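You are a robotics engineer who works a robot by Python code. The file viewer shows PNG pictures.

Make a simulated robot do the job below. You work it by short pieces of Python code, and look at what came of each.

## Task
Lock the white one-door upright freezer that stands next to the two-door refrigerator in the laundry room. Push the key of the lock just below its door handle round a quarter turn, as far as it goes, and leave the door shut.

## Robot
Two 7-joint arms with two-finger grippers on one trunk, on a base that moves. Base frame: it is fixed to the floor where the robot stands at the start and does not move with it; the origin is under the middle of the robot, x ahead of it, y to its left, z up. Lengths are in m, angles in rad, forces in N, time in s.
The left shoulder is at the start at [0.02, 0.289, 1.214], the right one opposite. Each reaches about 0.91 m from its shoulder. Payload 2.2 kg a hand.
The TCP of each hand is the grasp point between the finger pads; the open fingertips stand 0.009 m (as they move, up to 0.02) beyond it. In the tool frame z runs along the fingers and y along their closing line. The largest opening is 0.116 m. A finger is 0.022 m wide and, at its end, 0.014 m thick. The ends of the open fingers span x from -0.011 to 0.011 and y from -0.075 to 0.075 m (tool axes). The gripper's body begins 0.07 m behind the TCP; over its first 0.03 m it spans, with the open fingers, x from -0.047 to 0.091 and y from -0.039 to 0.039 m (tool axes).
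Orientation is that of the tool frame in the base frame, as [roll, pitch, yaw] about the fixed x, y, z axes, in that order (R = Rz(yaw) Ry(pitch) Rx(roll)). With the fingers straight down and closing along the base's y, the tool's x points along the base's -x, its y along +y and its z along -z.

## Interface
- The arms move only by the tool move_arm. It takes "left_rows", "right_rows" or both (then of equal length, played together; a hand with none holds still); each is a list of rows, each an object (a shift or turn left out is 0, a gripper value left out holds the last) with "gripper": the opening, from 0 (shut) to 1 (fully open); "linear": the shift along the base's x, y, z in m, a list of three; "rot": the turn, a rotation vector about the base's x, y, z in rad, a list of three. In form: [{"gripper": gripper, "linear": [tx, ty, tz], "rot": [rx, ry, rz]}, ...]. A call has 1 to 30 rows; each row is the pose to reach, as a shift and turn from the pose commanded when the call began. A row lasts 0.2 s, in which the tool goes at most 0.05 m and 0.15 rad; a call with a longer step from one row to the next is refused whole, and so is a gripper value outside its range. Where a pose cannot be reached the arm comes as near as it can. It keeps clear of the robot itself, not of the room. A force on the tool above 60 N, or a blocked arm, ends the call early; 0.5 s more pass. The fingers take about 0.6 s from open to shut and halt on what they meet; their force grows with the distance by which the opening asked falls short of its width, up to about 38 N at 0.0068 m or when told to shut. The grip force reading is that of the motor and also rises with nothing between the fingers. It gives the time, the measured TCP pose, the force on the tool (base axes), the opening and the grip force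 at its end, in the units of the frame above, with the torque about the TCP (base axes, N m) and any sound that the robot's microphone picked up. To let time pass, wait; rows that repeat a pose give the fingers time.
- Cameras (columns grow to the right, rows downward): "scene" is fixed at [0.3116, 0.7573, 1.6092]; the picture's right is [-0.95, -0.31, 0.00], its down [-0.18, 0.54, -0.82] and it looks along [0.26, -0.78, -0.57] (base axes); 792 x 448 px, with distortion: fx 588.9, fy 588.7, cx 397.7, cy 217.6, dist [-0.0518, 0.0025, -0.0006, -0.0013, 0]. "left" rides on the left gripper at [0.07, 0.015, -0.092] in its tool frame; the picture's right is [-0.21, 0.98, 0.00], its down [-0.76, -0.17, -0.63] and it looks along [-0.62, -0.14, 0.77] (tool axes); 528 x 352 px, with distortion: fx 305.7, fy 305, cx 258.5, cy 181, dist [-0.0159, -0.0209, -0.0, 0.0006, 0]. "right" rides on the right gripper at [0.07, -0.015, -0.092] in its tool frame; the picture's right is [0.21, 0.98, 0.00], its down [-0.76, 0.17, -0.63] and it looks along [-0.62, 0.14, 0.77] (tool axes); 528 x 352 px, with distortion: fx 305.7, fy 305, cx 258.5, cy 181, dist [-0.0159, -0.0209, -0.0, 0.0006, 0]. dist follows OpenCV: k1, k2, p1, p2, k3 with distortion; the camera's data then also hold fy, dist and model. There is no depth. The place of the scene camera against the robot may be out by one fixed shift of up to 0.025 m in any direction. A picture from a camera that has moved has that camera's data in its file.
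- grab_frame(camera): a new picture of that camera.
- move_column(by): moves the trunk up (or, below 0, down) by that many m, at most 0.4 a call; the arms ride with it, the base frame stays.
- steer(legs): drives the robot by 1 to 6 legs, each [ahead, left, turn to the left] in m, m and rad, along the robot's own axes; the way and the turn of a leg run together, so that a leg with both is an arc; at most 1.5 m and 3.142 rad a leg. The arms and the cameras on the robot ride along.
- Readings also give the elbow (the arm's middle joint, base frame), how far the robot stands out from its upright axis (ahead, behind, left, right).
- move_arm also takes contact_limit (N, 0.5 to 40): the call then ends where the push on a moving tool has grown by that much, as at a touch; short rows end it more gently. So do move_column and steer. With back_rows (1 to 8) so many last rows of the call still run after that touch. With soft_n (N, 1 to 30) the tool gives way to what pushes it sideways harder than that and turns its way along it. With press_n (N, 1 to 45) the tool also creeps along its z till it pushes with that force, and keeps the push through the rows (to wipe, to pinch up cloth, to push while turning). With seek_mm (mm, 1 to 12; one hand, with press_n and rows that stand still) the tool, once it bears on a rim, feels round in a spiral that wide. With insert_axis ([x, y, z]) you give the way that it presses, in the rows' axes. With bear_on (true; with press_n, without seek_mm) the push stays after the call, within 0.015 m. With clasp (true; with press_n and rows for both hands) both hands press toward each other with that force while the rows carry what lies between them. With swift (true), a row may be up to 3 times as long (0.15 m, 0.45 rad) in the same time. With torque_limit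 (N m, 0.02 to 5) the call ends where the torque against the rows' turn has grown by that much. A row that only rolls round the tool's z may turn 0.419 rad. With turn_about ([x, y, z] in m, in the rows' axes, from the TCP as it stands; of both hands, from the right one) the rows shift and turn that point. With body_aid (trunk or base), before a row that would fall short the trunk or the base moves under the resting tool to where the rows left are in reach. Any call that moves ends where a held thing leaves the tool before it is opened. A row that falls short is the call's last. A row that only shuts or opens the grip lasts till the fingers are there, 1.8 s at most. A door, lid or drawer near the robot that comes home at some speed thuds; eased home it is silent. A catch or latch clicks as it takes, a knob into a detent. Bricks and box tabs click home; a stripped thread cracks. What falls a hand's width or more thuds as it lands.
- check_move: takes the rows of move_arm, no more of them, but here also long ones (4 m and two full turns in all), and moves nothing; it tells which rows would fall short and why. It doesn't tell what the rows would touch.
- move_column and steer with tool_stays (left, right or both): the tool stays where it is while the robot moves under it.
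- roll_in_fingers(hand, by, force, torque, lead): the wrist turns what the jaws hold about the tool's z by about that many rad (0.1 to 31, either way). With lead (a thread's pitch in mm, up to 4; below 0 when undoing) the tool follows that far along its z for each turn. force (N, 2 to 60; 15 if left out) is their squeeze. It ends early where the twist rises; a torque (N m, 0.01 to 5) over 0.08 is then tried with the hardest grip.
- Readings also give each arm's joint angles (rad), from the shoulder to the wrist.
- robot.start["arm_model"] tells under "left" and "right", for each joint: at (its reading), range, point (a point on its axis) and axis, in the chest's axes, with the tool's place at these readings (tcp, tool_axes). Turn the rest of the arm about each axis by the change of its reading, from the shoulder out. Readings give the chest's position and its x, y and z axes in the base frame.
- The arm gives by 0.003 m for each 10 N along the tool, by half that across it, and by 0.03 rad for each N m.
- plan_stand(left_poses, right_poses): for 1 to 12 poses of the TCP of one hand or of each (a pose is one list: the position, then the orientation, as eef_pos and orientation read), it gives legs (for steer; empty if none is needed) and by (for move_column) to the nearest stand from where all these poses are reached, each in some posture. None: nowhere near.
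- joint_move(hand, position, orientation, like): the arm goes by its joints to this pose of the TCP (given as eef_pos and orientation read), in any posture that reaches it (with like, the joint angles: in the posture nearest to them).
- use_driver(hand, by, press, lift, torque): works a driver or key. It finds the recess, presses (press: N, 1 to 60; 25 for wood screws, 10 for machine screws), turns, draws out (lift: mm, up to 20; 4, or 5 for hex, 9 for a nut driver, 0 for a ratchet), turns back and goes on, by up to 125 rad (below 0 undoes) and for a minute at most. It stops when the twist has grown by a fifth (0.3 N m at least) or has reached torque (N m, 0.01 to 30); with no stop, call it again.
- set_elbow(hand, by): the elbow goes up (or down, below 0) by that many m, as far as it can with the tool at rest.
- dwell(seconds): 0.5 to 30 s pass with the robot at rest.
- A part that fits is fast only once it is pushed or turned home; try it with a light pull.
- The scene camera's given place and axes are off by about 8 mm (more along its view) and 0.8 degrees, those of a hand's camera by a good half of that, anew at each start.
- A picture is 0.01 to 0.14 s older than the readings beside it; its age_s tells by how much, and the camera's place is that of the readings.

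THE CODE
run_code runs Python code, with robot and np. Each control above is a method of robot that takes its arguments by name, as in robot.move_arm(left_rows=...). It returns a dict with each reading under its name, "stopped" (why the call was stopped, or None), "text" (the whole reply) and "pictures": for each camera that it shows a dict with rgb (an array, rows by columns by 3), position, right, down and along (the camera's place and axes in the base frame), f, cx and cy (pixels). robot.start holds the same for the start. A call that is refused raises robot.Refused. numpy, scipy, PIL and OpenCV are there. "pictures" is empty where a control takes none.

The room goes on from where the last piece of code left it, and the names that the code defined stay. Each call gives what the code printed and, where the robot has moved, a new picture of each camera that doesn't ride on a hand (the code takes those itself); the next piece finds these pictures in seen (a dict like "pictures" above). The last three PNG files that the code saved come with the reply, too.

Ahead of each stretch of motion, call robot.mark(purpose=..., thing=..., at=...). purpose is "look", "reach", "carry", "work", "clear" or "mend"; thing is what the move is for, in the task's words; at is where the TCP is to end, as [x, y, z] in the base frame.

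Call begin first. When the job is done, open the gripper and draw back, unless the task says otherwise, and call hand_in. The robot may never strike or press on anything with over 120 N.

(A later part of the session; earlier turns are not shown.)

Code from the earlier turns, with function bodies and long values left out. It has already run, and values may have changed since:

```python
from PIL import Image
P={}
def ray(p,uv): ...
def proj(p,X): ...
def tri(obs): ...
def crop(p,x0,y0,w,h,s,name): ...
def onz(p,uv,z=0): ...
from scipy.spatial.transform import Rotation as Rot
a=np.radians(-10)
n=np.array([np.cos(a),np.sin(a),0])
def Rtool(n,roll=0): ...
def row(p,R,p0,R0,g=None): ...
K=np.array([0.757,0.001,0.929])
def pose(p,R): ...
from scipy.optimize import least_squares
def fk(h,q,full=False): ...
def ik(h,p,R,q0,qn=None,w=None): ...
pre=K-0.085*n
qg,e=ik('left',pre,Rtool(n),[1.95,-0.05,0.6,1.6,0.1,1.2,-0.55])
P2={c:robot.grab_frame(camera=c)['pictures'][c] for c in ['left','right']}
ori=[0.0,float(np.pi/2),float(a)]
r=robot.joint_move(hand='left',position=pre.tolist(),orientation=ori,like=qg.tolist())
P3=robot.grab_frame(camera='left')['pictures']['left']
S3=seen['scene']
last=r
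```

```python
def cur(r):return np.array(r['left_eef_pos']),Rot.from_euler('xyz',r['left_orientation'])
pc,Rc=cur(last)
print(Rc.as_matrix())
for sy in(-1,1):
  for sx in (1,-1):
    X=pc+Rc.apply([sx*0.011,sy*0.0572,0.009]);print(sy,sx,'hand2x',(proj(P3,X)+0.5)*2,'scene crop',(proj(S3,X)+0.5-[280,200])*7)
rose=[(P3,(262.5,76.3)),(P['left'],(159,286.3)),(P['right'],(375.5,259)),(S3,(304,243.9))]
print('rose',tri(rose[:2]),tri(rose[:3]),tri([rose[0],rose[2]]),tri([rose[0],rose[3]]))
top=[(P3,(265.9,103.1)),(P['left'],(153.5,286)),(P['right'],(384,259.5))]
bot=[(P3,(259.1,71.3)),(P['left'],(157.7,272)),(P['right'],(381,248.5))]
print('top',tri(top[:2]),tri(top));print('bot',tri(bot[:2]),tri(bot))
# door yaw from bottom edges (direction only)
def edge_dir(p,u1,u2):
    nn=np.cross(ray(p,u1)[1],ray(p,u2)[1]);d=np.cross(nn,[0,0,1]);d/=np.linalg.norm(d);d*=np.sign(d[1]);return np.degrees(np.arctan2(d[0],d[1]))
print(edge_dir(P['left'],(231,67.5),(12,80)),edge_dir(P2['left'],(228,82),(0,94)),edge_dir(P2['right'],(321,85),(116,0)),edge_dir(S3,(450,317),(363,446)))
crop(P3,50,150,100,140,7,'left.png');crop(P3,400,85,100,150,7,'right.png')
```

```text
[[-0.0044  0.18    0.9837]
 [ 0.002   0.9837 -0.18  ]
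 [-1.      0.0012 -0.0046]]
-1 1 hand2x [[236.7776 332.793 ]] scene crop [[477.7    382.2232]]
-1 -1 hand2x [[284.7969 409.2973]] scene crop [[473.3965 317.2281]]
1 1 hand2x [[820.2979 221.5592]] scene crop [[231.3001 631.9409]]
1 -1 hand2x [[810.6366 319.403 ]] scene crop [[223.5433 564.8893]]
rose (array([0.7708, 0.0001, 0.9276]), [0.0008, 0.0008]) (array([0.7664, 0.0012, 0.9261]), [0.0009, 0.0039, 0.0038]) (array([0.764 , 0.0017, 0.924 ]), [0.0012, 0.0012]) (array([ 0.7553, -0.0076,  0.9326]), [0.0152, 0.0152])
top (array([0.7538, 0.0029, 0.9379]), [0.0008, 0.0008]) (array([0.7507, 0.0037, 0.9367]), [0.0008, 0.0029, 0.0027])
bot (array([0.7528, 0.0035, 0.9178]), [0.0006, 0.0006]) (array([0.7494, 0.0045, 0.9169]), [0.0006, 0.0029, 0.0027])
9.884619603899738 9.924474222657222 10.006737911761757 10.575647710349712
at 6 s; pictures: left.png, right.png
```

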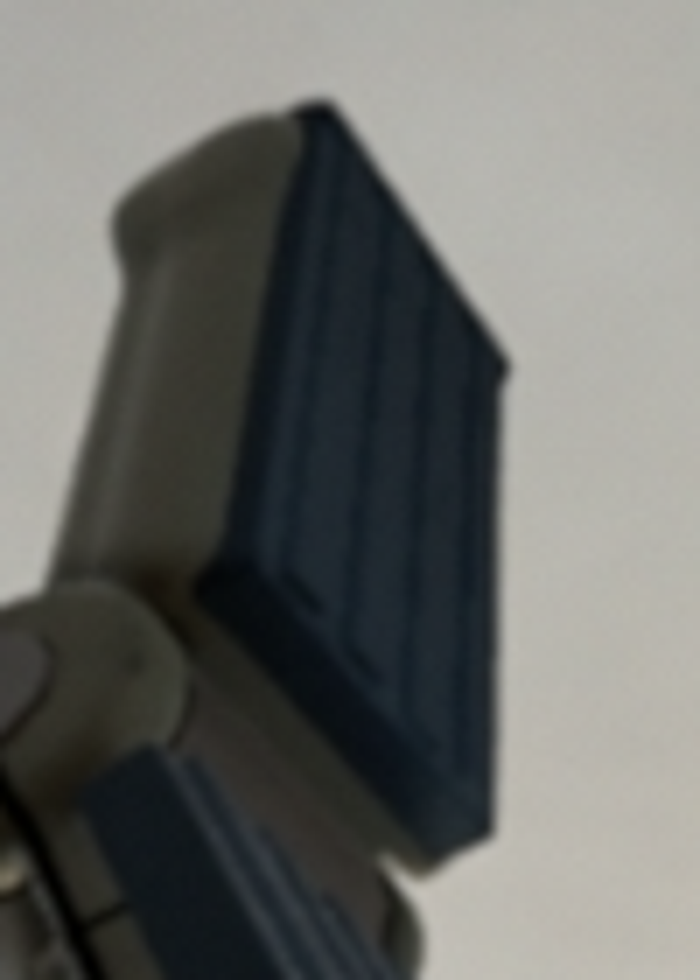

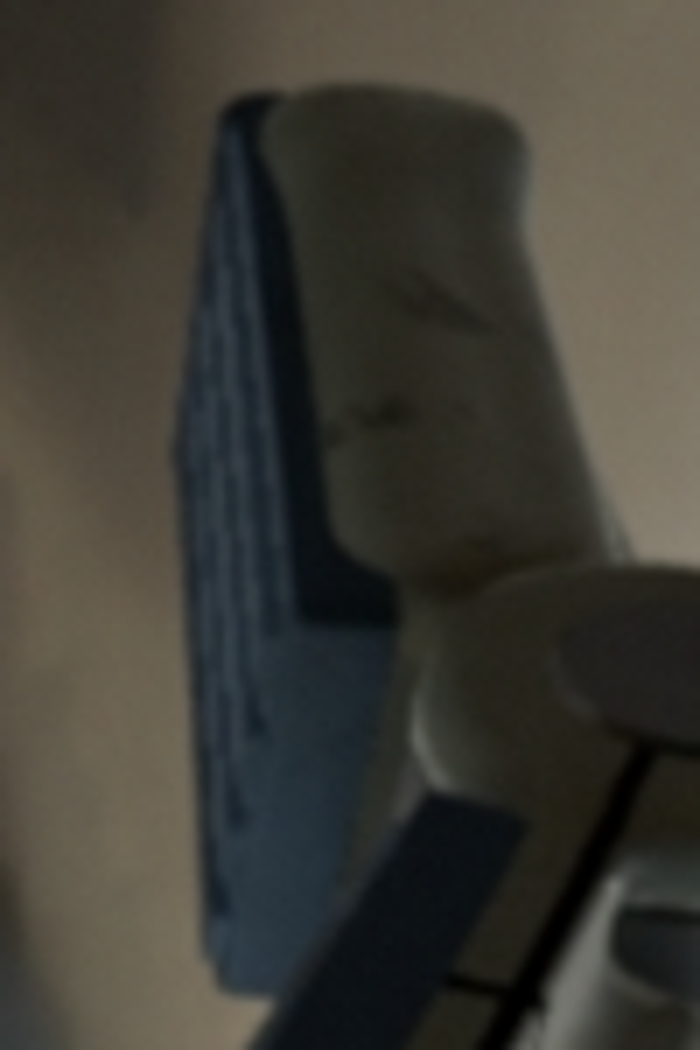

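```python
ROSE=np.array([0.7695,0.0004,0.9272])
cmdp,cmdR=pre.copy(),Rtool(n)
def sm(s):return s*s*(3-2*s)
def rows_to(p,R,N,g0=None,g1=None):
    rv=(R*cmdR.inv()).as_rotvec();out=[]
    for i in range(1,N+1):
        s=sm(i/N);d={'linear':((p-cmdp)*s).tolist(),'rot':(rv*s).tolist()}
        if g1 is not None:d['gripper']=float(g0+(g1-g0)*min(1,i/(N-1)))
        out.append(d)
    return out
for s in (1,-1):
    G=ROSE-0.022*n
    print(robot.check_move(left_rows=[row(G,Rtool(n),cmdp,cmdR),row(G,Rtool(n,s*0.9),cmdp,cmdR),row(G,Rtool(n,s*1.8),cmdp,cmdR),row(G-0.1*n,Rtool(n,s*1.6),cmdp,cmdR)])['text'])
tg=ROSE-0.052*n
robot.mark(purpose='reach',thing='key of the freezer lock',at=(ROSE-0.022*n).tolist())
last=robot.move_arm(left_rows=rows_to(tg,Rtool(n),6,1.0,0.18));cmdp=tg;print(last['text'])
P4=robot.grab_frame(camera='left')['pictures']['left']
Image.fromarray(P4['rgb']).resize((1056,704),Image.BICUBIC).save('left.png')
crop(P4,190,70,150,150,7,'right.png')
S4=robot.grab_frame(camera='scene')['pictures']['scene'];crop(S4,280,210,100,90,10,'scene.png')
```

```text
every row is in reach
every row is in reach
t: 7.6
left_eef_pos: [0.718, 0.0096, 0.9282]
left_orientation: [-0.992, 1.571, -1.167]
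left_ft_force: [-0.1, 0.5, 0.5]
left_moment: [0.02, -0.02, 0.05]
left_finger_gap: 0.019
left_finger_force: 0.1
left_joint angles: [1.909, -0.108, 0.574, 1.449, 0.127, 1.134, -0.562]
left_elbow: [0.3692, 0.2347, 1.1735]
right_eef_pos: [0.4877, -0.2458, 0.9837]
right_orientation: [3.14, -0.001, 3.142]
right_ft_force: [0.6, 0.4, -0.4]
right_moment: [0.02, -0.02, 0.02]
right_finger_gap: 0.1143
right_finger_force: 0.1
right_joint angles: [2.681, -0.031, 0.093, 1.82, -0.017, -0.857, 0.108]
right_elbow: [0.2093, -0.2733, 1.3909]
left joints allow a turn about the tool's z of: [0.873, -5.236]
trunk travel left (down, up): [-0.222, 0.268]
robot x, y, heading: [0.0004, -0.0018, -0.001]
stands out: [0.743, 0.304, 0.351, 0.349]
chest position: [0.0046, -0.0011, 1.0776]
chest axes: [[1.0, 0.0, -0.0045], [0.0, 1.0, 0.0009], [0.0045, -0.0009, 1.0]]
at 8 s; pictures: scene, left.png, right.png, scene.png
```

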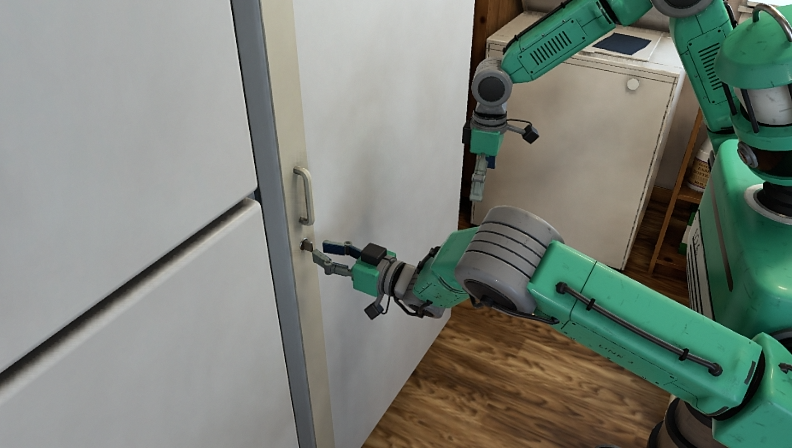

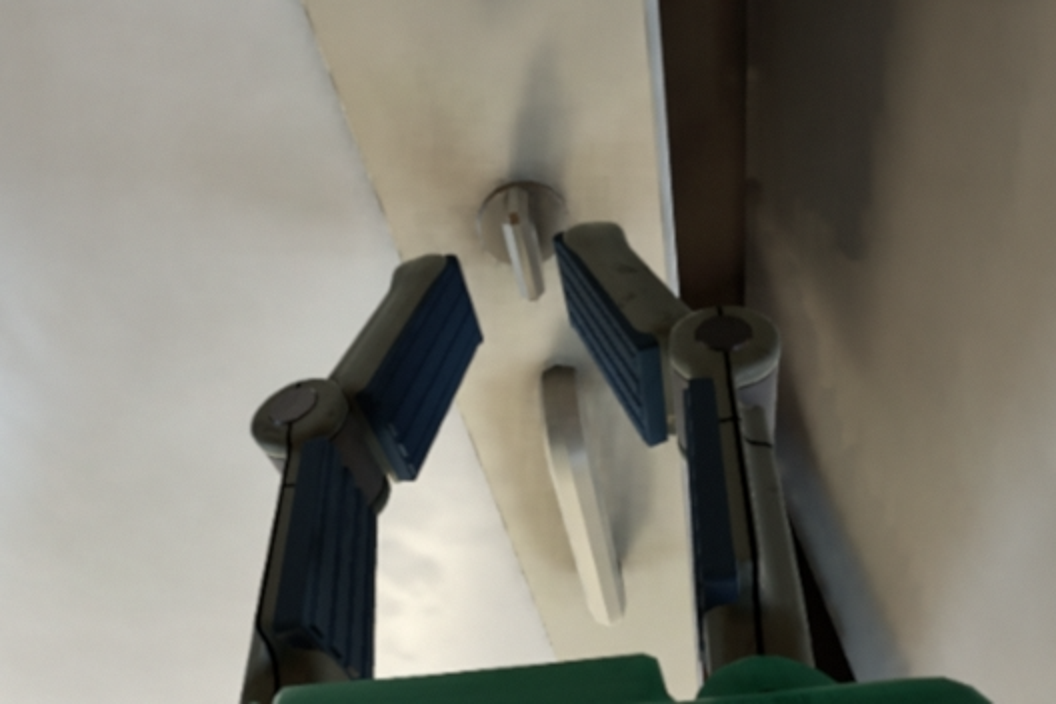

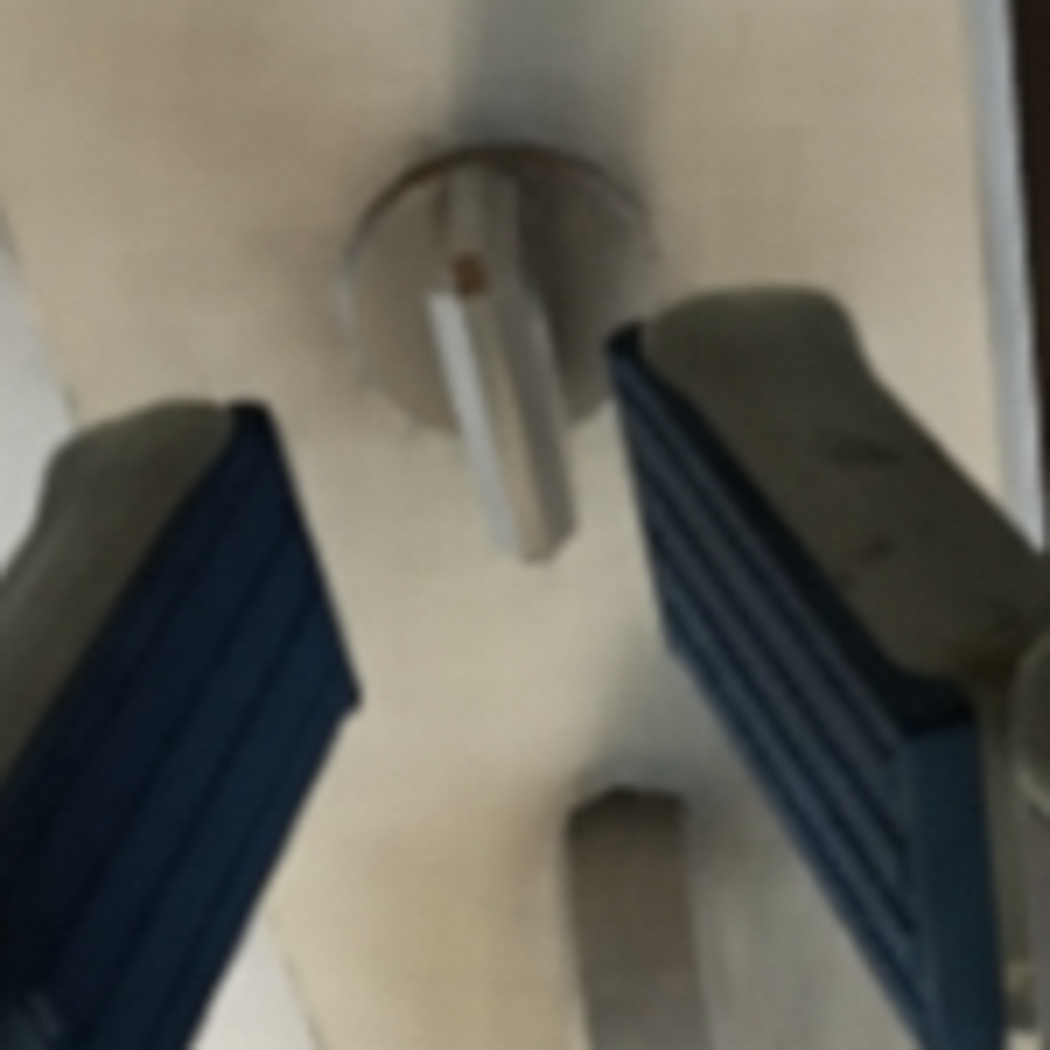

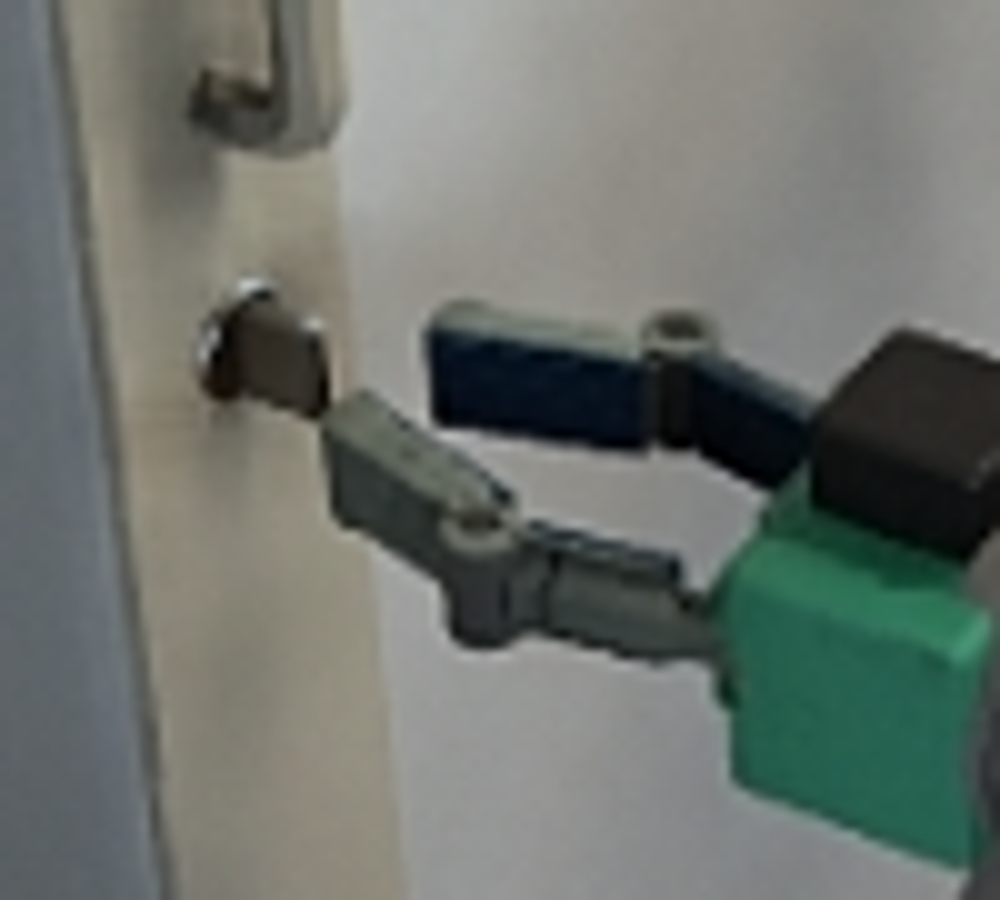

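```python
pc,Rc=cur(last)
obs=np.array([(228.1,127.4),(241.2,169.2),(276.4,118.1),(284.5,160.9)])
for hw in (0.011,0.0105):
  def f(v):
    X=[pc+Rc.apply([v[0]+sx*hw,v[1]+sy*v[3],v[2]]) for sy in(-1,1) for sx in(1,-1)]
    return (proj(P4,np.array(X))-obs).ravel()
  s=least_squares(f,[0,0,0.018,0.01],x_scale=0.001);print('tips',hw,s.x,s.fun)
def tl(X):return Rc.inv().apply(X-pc)
for nm,o in (('rose',[(P4,(260.9,112.1))]+rose[:2]),('top',[(P4,(265.5,146.6))]+top[:2]),('bot',[(P4,(256.9,111.2))]+bot[:2])):
    X,e=tri(o);X2,e2=tri(o[:2]);print(nm,X,e,'tool',tl(X),'two',tl(X2),e2)
X,e=tri([(P4,(279,184)),(P3,(278,142))]);print('handle foot',tl(X),e)
for s in (1,-1):
    G=ROSE-0.022*n
    print(robot.check_move(left_rows=[row(G,Rtool(n,s*t),cmdp,cmdR) for t in np.arange(0,1.9,0.15)])['text'])
```

```text
tips 0.011 [ 0.0008 -0.0007  0.0202  0.0101] [-0.0462  0.0794  0.0024 -0.374  -0.2592 -0.0096  0.3352  0.2912]
tips 0.0105 [0.004  0.     0.015  0.0097] [-0.0462  0.0794  0.0024 -0.374  -0.2592 -0.0096  0.3352  0.2912]
rose [0.7702 0.0006 0.928 ] [0.0006, 0.0009, 0.001] tool [0.0002 0.0002 0.053 ] two [0.0047 0.0015 0.0429] [0.0002, 0.0002]
top [0.7532 0.0035 0.9383] [0.0008, 0.0009, 0.001] tool [-0.0101  0.0001  0.0357] two [-0.0059  0.0013  0.0283] [0.0003, 0.0003]
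bot [0.7522 0.004  0.9182] [0.0006, 0.0008, 0.0007] tool [0.01   0.0004 0.0347] two [0.0136 0.0015 0.0262] [0.0003, 0.0003]
handle foot [-0.0428  0.0023  0.0442] [0.0, 0.0]
every row is in reach
every row is in reach
at 8 s; pictures: scene
```

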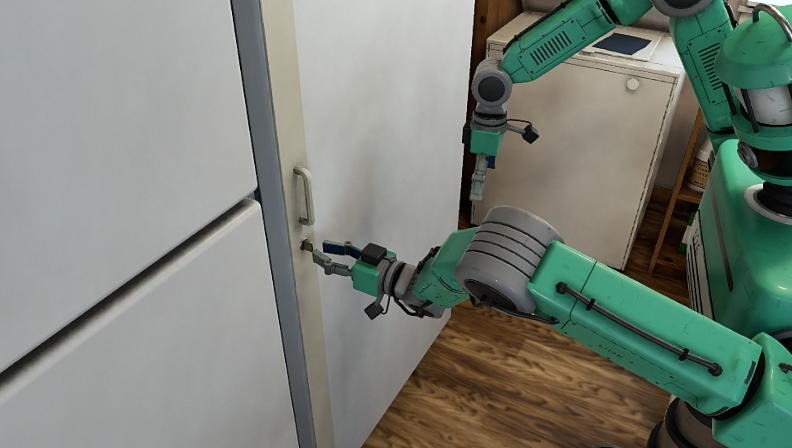

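```python
def c2(X,Y):return (280+X/10-0.5,210+Y/10-0.5)
for (x0,y0,z0,hg,hw) in ((0.0008,-0.0007,0.0202,0.0101,0.011),(0.004,0,0.015,0.0097,0.0105)):
  Xs=np.array([pc+Rc.apply([x0-hw,y0-hg,z0]),pc+Rc.apply([x0+hw,y0-hg,z0]),pc+Rc.apply([x0-hw,y0+hg,z0])])
  ob=np.array([c2(425,328),c2(433,422),c2(370,392)])
  def mk(v):
    q=dict(S4);q['position']=S4['position']+v[0]*S4['right']+v[1]*S4['down'];return q
  s=least_squares(lambda v:(proj(mk(v),Xs)-ob).ravel(),[0,0],x_scale=0.001);Sc=mk(s.x);print(s.x,s.fun)
  for nm,u,v in (('rose',(260.9,112.1),c2(247,345)),('top',(265.5,146.6),c2(320,328)),('bot',(256.9,111.2),c2(328,410))):
    X,e=tri([(P4,u),(Sc,v)]);print(nm,'rel. to fingertips',tl(X)-[x0,y0,z0],e)
P4b=robot.grab_frame(camera='left')['pictures']['left'];print(P4b['position'],P4['position'],P4b['along'],P4['along'])
crop(P4b,190,70,150,150,7,'right.png')
```

```text
[-0.0272  0.0157] [ 0.2315  0.1674  0.3003  0.1524 -0.5214 -0.3138]
rose rel. to fingertips [-0.002   0.0009  0.034 ] [0.0004, 0.0004]
top rel. to fingertips [-0.0123  0.0009  0.0165] [0.0005, 0.0005]
bot rel. to fingertips [0.0071 0.0008 0.0168] [0.0006, 0.0006]
[-0.0231  0.0203] [ 0.1608  0.3832  0.1919 -0.0505 -0.3461 -0.3291]
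rose rel. to fingertips [-0.0023  0.001   0.0337] [0.0001, 0.0001]
top rel. to fingertips [-0.0122  0.0009  0.0165] [0.0003, 0.0003]
bot rel. to fingertips [0.0068 0.001  0.0164] [0.0002, 0.0002]
[0.6299 0.0405 0.8577] [0.6299 0.0405 0.8577] [ 0.7394 -0.2689  0.6173] [ 0.7394 -0.2689  0.6173]
at 8 s; pictures: right.png
```

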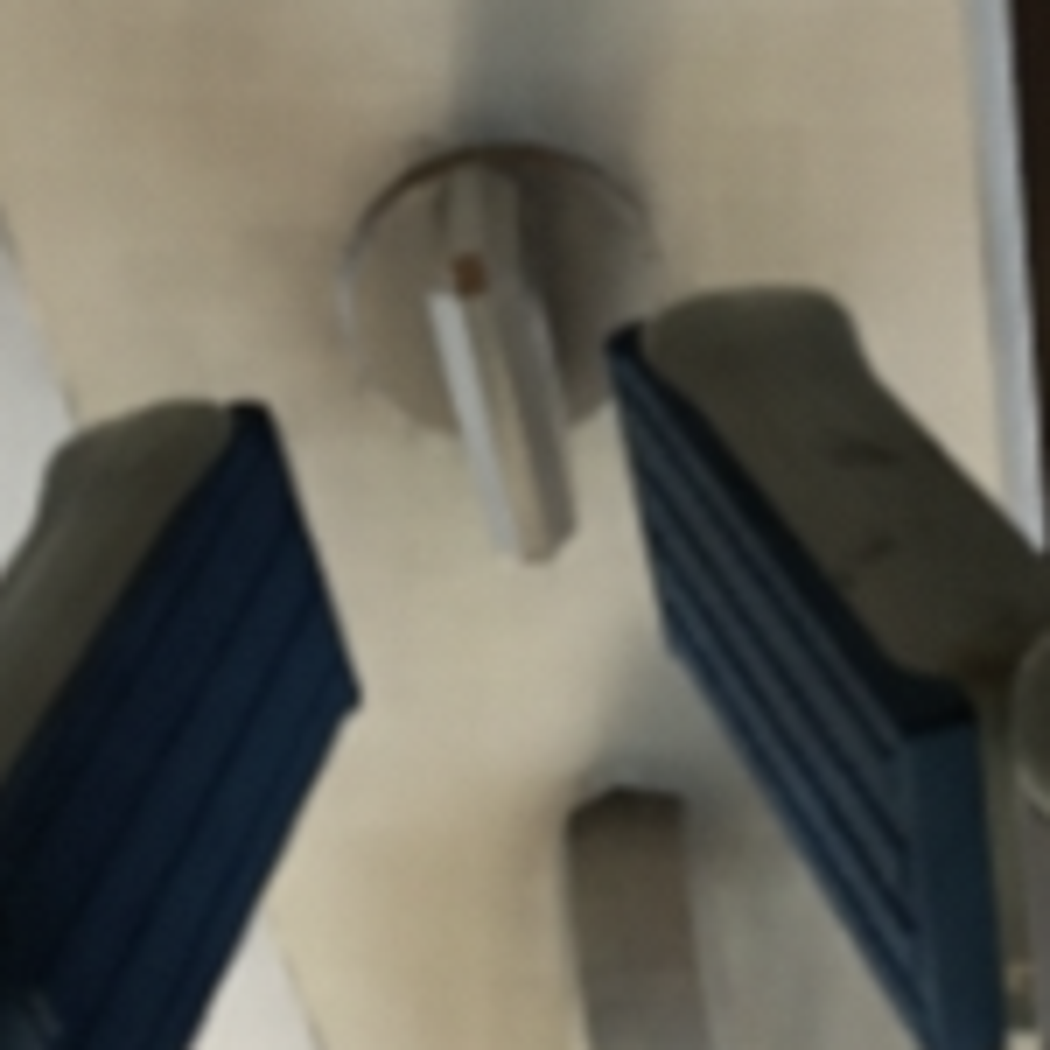

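```python
tg=cmdp+cmdR.apply([-0.0016,0.0008,0.029])
robot.mark(purpose='reach',thing='key of the freezer lock',at=tg.tolist())
last=robot.move_arm(left_rows=rows_to(tg,cmdR,5),contact_limit=5);cmdp=tg;print(last['text'])
def look():
    global PL,SL
    PL=robot.grab_frame(camera='left')['pictures']['left']
    crop(PL,190,80,130,130,8,'left.png')
    SL=robot.grab_frame(camera='scene')['pictures']['scene'];crop(SL,280,210,100,90,10,'scene.png')
look()
```

```text
t: 9.4
left_eef_pos: [0.7465, 0.0046, 0.9298]
left_orientation: [-1.423, 1.57, -1.601]
left_ft_force: [-0.6, -0.4, 0.6]
left_moment: [0.02, 0.03, -0.02]
left_finger_gap: 0.019
left_finger_force: 0.1
left_joint angles: [1.873, -0.127, 0.567, 1.316, 0.127, 1.042, -0.569]
left_elbow: [0.3686, 0.2263, 1.1607]
right_eef_pos: [0.4877, -0.2458, 0.9837]
right_orientation: [3.14, -0.001, 3.142]
right_ft_force: [0.5, -0.3, -0.2]
right_moment: [-0.02, 0.05, 0.02]
right_finger_gap: 0.1143
right_finger_force: 0.1
right_joint angles: [2.681, -0.031, 0.093, 1.82, -0.017, -0.857, 0.108]
right_elbow: [0.2093, -0.2733, 1.3909]
left joints allow a turn about the tool's z of: [1.047, -5.236]
trunk travel left (down, up): [-0.222, 0.268]
robot x, y, heading: [0.0004, -0.0018, -0.001]
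stands out: [0.772, 0.304, 0.352, 0.349]
chest position: [0.0047, -0.0011, 1.0776]
chest axes: [[1.0, 0.0, -0.0047], [0.0, 1.0, 0.0009], [0.0047, -0.0009, 1.0]]
at 9 s; pictures: scene, left.png, scene.png
```

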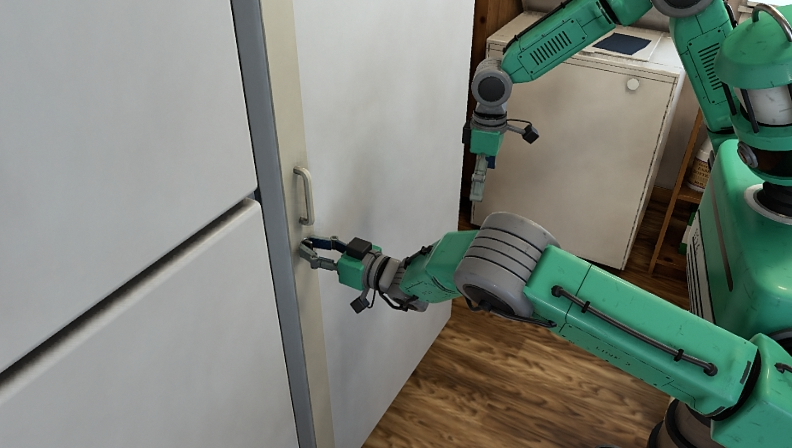

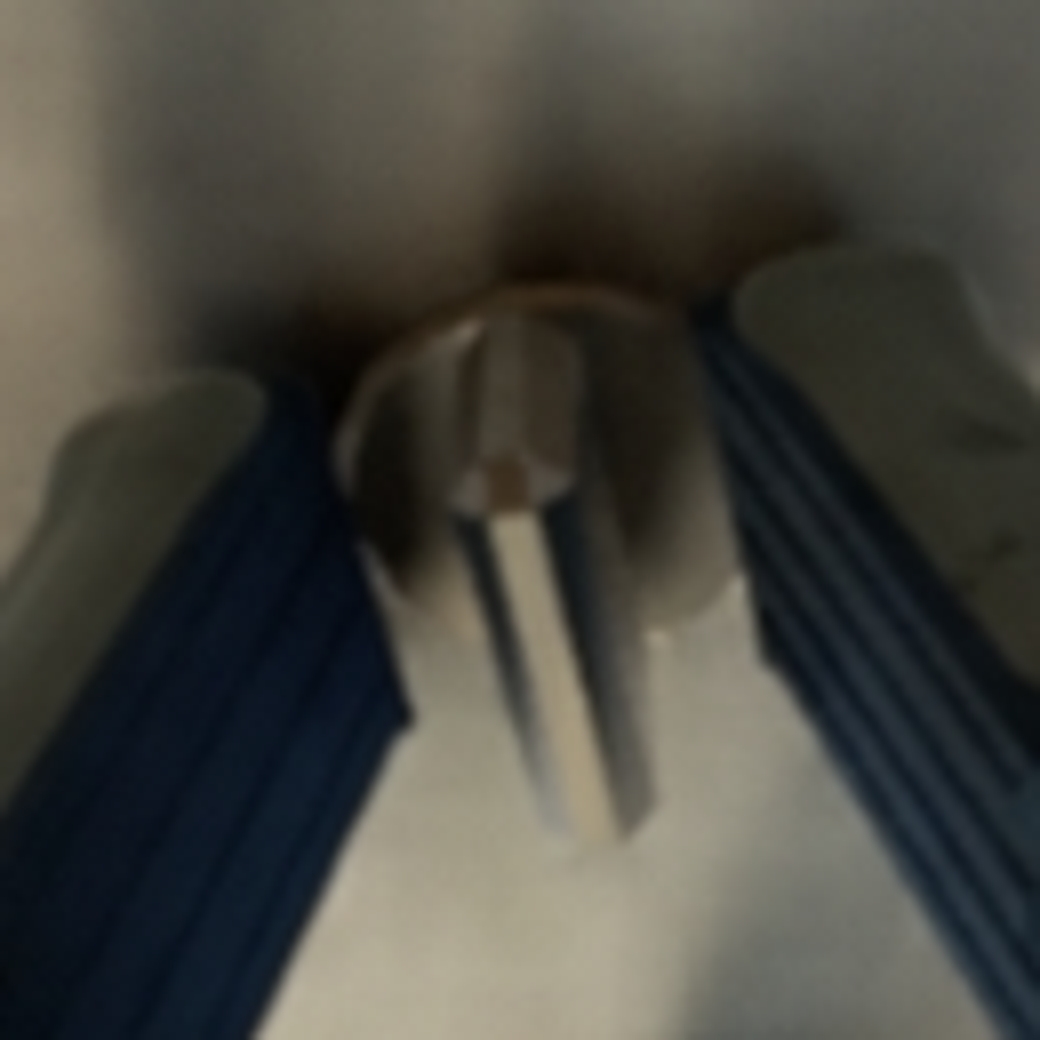

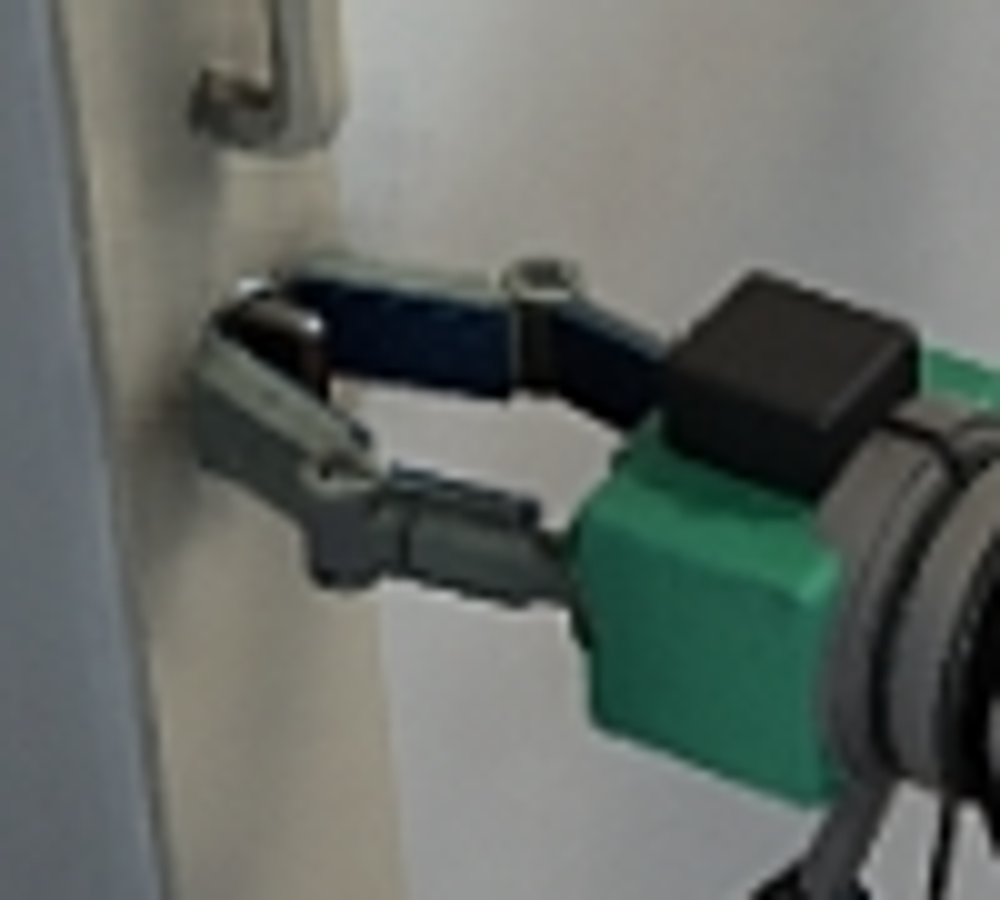

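```python
for s in (1,-1):
    print(robot.check_move(left_rows=[{'rot':(n*s*t).tolist()} for t in np.arange(0.1,1.85,0.1)])['text'])
robot.mark(purpose='reach',thing='key of the freezer lock',at=cmdp.tolist())
last=robot.move_arm(left_rows=[{'gripper':0.0}]);print(last['text'])
look()
```

```text
every row is in reach
every row is in reach
t: 10.1
left_eef_pos: [0.7466, 0.0049, 0.9299]
left_orientation: [2.46, 1.57, 2.287]
left_ft_force: [0.0, 1.2, 0.0]
left_mean force: [0.37, 0.55, 0.03]
left_moment: [-0.01, 0.0, 0.03]
left_finger_gap: 0.0056
left_finger_force: 38.0
left_joint angles: [1.873, -0.127, 0.565, 1.316, 0.131, 1.042, -0.572]
left_elbow: [0.3688, 0.227, 1.1594]
right_eef_pos: [0.4878, -0.2457, 0.9837]
right_orientation: [3.14, -0.001, 3.142]
right_ft_force: [1.3, 0.2, 0.1]
right_mean force: [-0.01, 0.28, 0.19]
right_moment: [0.0, -0.03, 0.0]
right_finger_gap: 0.1143
right_finger_force: 0.1
right_joint angles: [2.681, -0.031, 0.093, 1.82, -0.017, -0.857, 0.108]
right_elbow: [0.2093, -0.2733, 1.3909]
left joints allow a turn about the tool's z of: [1.047, -5.236]
trunk travel left (down, up): [-0.222, 0.268]
robot x, y, heading: [0.0004, -0.0018, -0.001]
stands out: [0.77, 0.304, 0.352, 0.348]
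chest position: [0.0048, -0.001, 1.0776]
chest axes: [[1.0, 0.0001, -0.0047], [0.0, 1.0, 0.0008], [0.0047, -0.0008, 1.0]]
at 10 s; pictures: scene, left.png, scene.png
```

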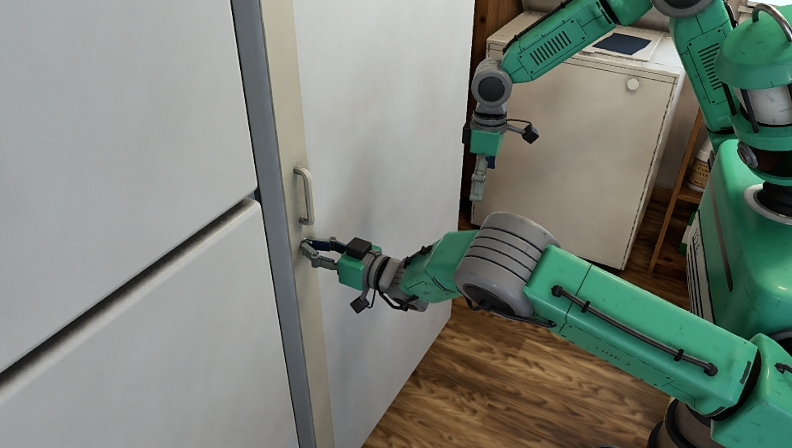

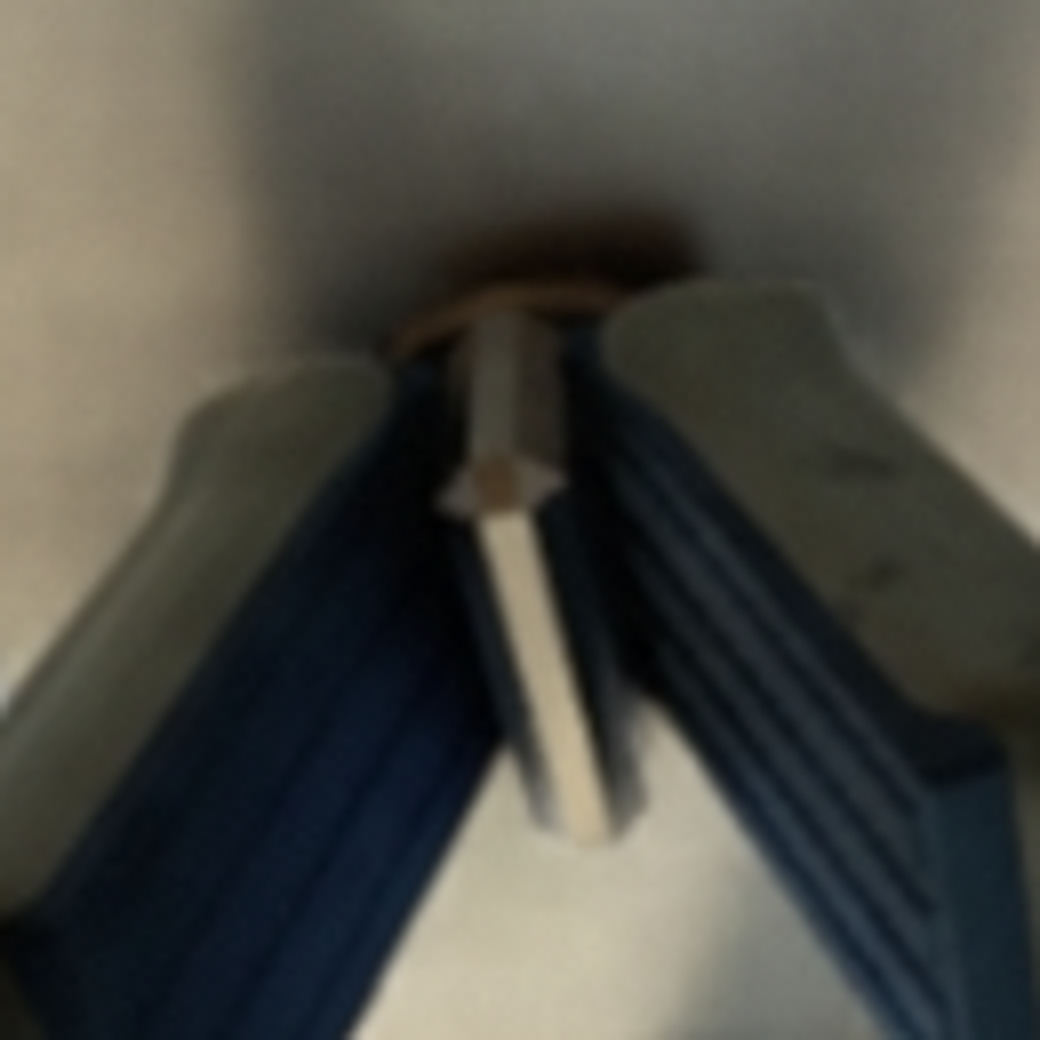

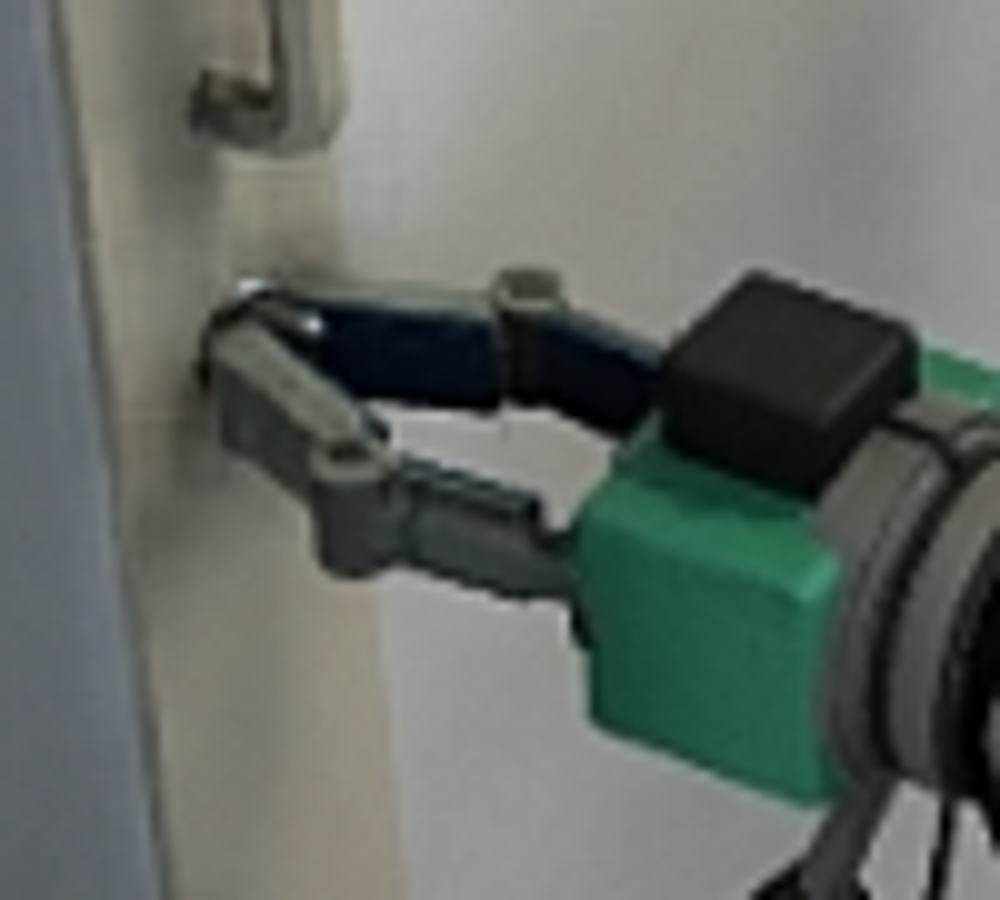

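```python
def status(r):
    p,R=cur(r);rv=(R*Rtool(n).inv()).as_rotvec()
    print('stopped',r['stopped'],'| roll deg',round(np.degrees(rv@n),1),'pos',p,'F',r['left_ft_force'],'Mz',round(float(np.array(r['left_moment'])@n),3),'gap',r['left_finger_gap'])
robot.mark(purpose='work',thing='key of the freezer lock',at=cmdp.tolist())
ang=np.cumsum([0.015,0.02,0.02,0.025,0.03,0.04,0.05,0.05])
last=robot.move_arm(left_rows=[{'rot':(n*t).tolist()} for t in ang],torque_limit=0.3);print(last['text']);status(last)
look()
```

```text
t: 12.0
left_eef_pos: [0.7466, 0.0051, 0.9299]
left_orientation: [1.571, 1.324, 1.395]
left_ft_force: [-0.2, -0.1, 0.8]
left_moment: [-0.1, -0.17, -0.03]
left_finger_gap: 0.0056
left_finger_force: 37.5
left_joint angles: [1.908, -0.187, 0.478, 1.316, 0.175, 1.031, -0.733]
left_elbow: [0.3663, 0.2084, 1.1711]
right_eef_pos: [0.4877, -0.2458, 0.9838]
right_orientation: [3.14, -0.001, 3.142]
right_ft_force: [-0.2, -0.6, 0.3]
right_moment: [0.01, 0.01, -0.04]
right_finger_gap: 0.1143
right_finger_force: 0.1
right_joint angles: [2.681, -0.031, 0.093, 1.82, -0.017, -0.857, 0.108]
right_elbow: [0.2093, -0.2733, 1.3909]
left joints allow a turn about the tool's z of: [0.698, -5.585]
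trunk travel left (down, up): [-0.222, 0.268]
robot x, y, heading: [0.0004, -0.0018, -0.001]
stands out: [0.771, 0.304, 0.355, 0.349]
chest position: [0.0047, -0.0011, 1.0776]
chest axes: [[1.0, 0.0, -0.0046], [0.0, 1.0, 0.0009], [0.0046, -0.0009, 1.0]]
stopped None | roll deg 14.1 pos [0.7466 0.0051 0.9299] F [-0.2, -0.1, 0.8] Mz -0.069 gap 0.0056
at 12 s; pictures: scene, left.png, scene.png
```

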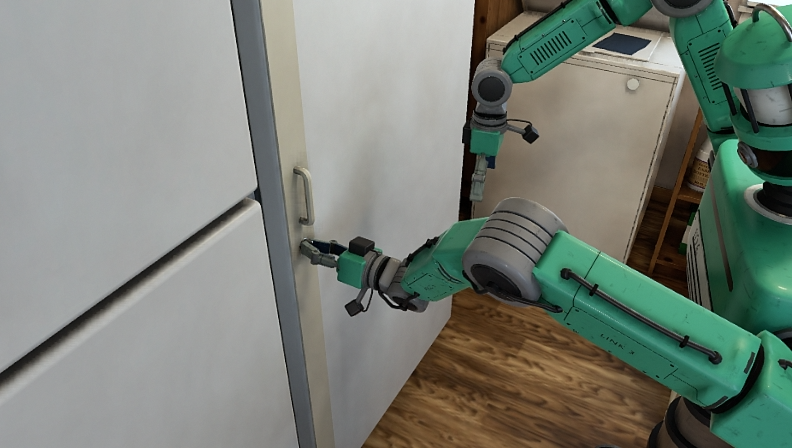

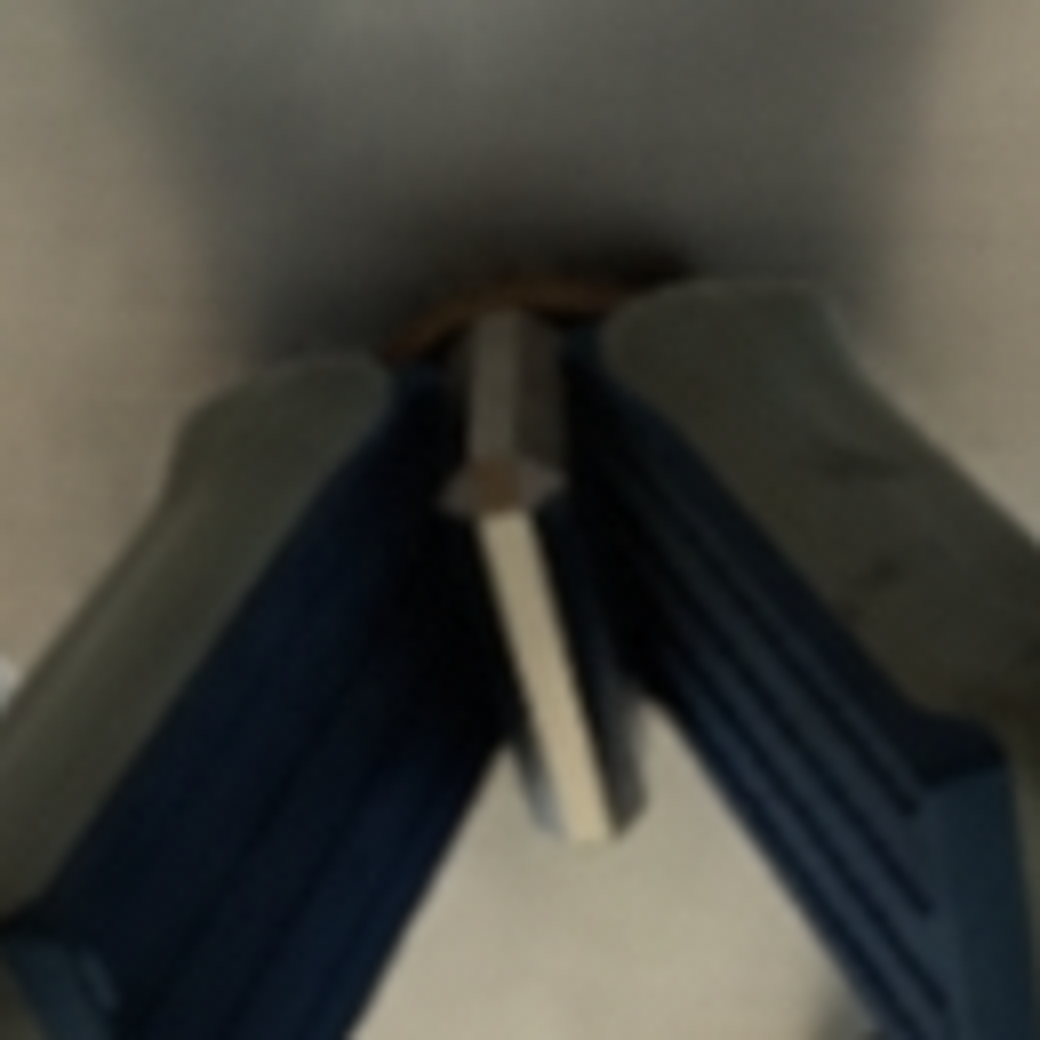

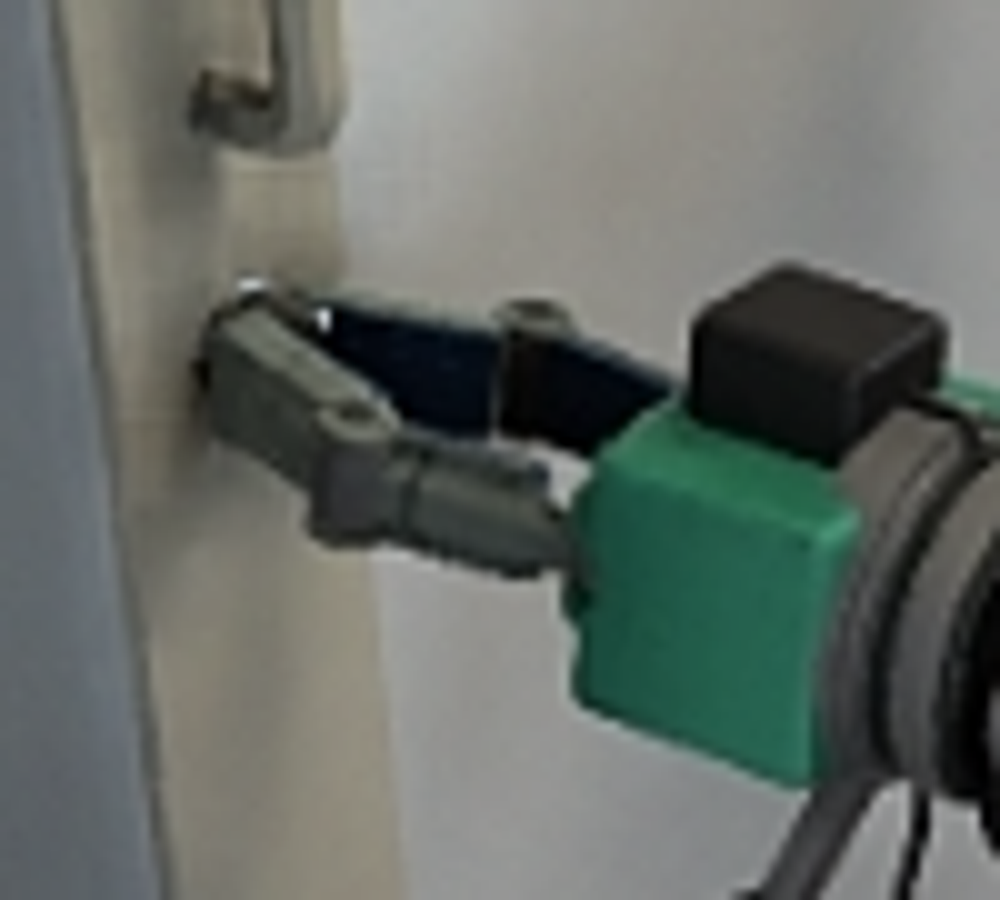

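```python
steps=[0.05,0.09]+[0.12]*7+[0.1,0.08,0.06,0.04,0.03]+[0.02]*9
ang=np.cumsum(steps);print(np.degrees(ang+0.25))
rows=[{'rot':(n*t).tolist()} for t in ang]
c=robot.check_move(left_rows=rows)['text'];print(c)
if 'every row' in c:
    robot.mark(purpose='work',thing='key of the freezer lock',at=cmdp.tolist())
    last=robot.move_arm(left_rows=rows,torque_limit=0.3);print(last['text']);status(last)
    look()
```

```text
[17.1887 22.3454 29.2208 36.0963 42.9718 49.8473 56.7228 63.5983 70.4738 76.2034 80.787  84.2248 86.5166 88.2355 89.3814 90.5273 91.6732 92.8192
 93.9651 95.111  96.2569 97.4028 98.5487]
every row is in reach
t: 15.9
left_eef_pos: [0.7469, 0.006, 0.9299]
left_orientation: [1.572, -0.004, 1.397]
left_ft_force: [0.1, 0.8, 1.1]
left_moment: [-0.16, -0.04, -0.02]
left_finger_gap: 0.0056
left_finger_force: 37.8
left_joint angles: [1.918, -0.202, 0.452, 1.318, 0.188, 1.025, -2.035]
left_elbow: [0.3598, 0.2007, 1.1723]
right_eef_pos: [0.4878, -0.2456, 0.9837]
right_orientation: [3.14, -0.001, 3.142]
right_ft_force: [0.4, 0.3, 0.1]
right_moment: [0.01, -0.01, 0.02]
right_finger_gap: 0.1143
right_finger_force: 0.1
right_joint angles: [2.681, -0.031, 0.093, 1.819, -0.017, -0.857, 0.108]
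right_elbow: [0.2114, -0.2748, 1.3883]
left joints allow a turn about the tool's z of: [0.698, -6.283]
trunk travel left (down, up): [-0.223, 0.267]
robot x, y, heading: [0.0004, -0.0019, -0.001]
stands out: [0.77, 0.303, 0.356, 0.348]
chest position: [0.0046, -0.0007, 1.0776]
chest axes: [[1.0, -0.0001, -0.0046], [0.0001, 1.0, 0.0005], [0.0046, -0.0005, 1.0]]
heard: click
stopped in row 18 (left hand): the torque grew by the amount asked; the commanded pose is now the measured one
stopped stopped in row 18 (left hand): the torque grew by the amount asked; the commanded pose is now the measured one | roll deg 90.2 pos [0.7469 0.006  0.9299] F [0.1, 0.8, 1.1] Mz -0.151 gap 0.0056
at 16 s; pictures: scene, left.png, scene.png
```

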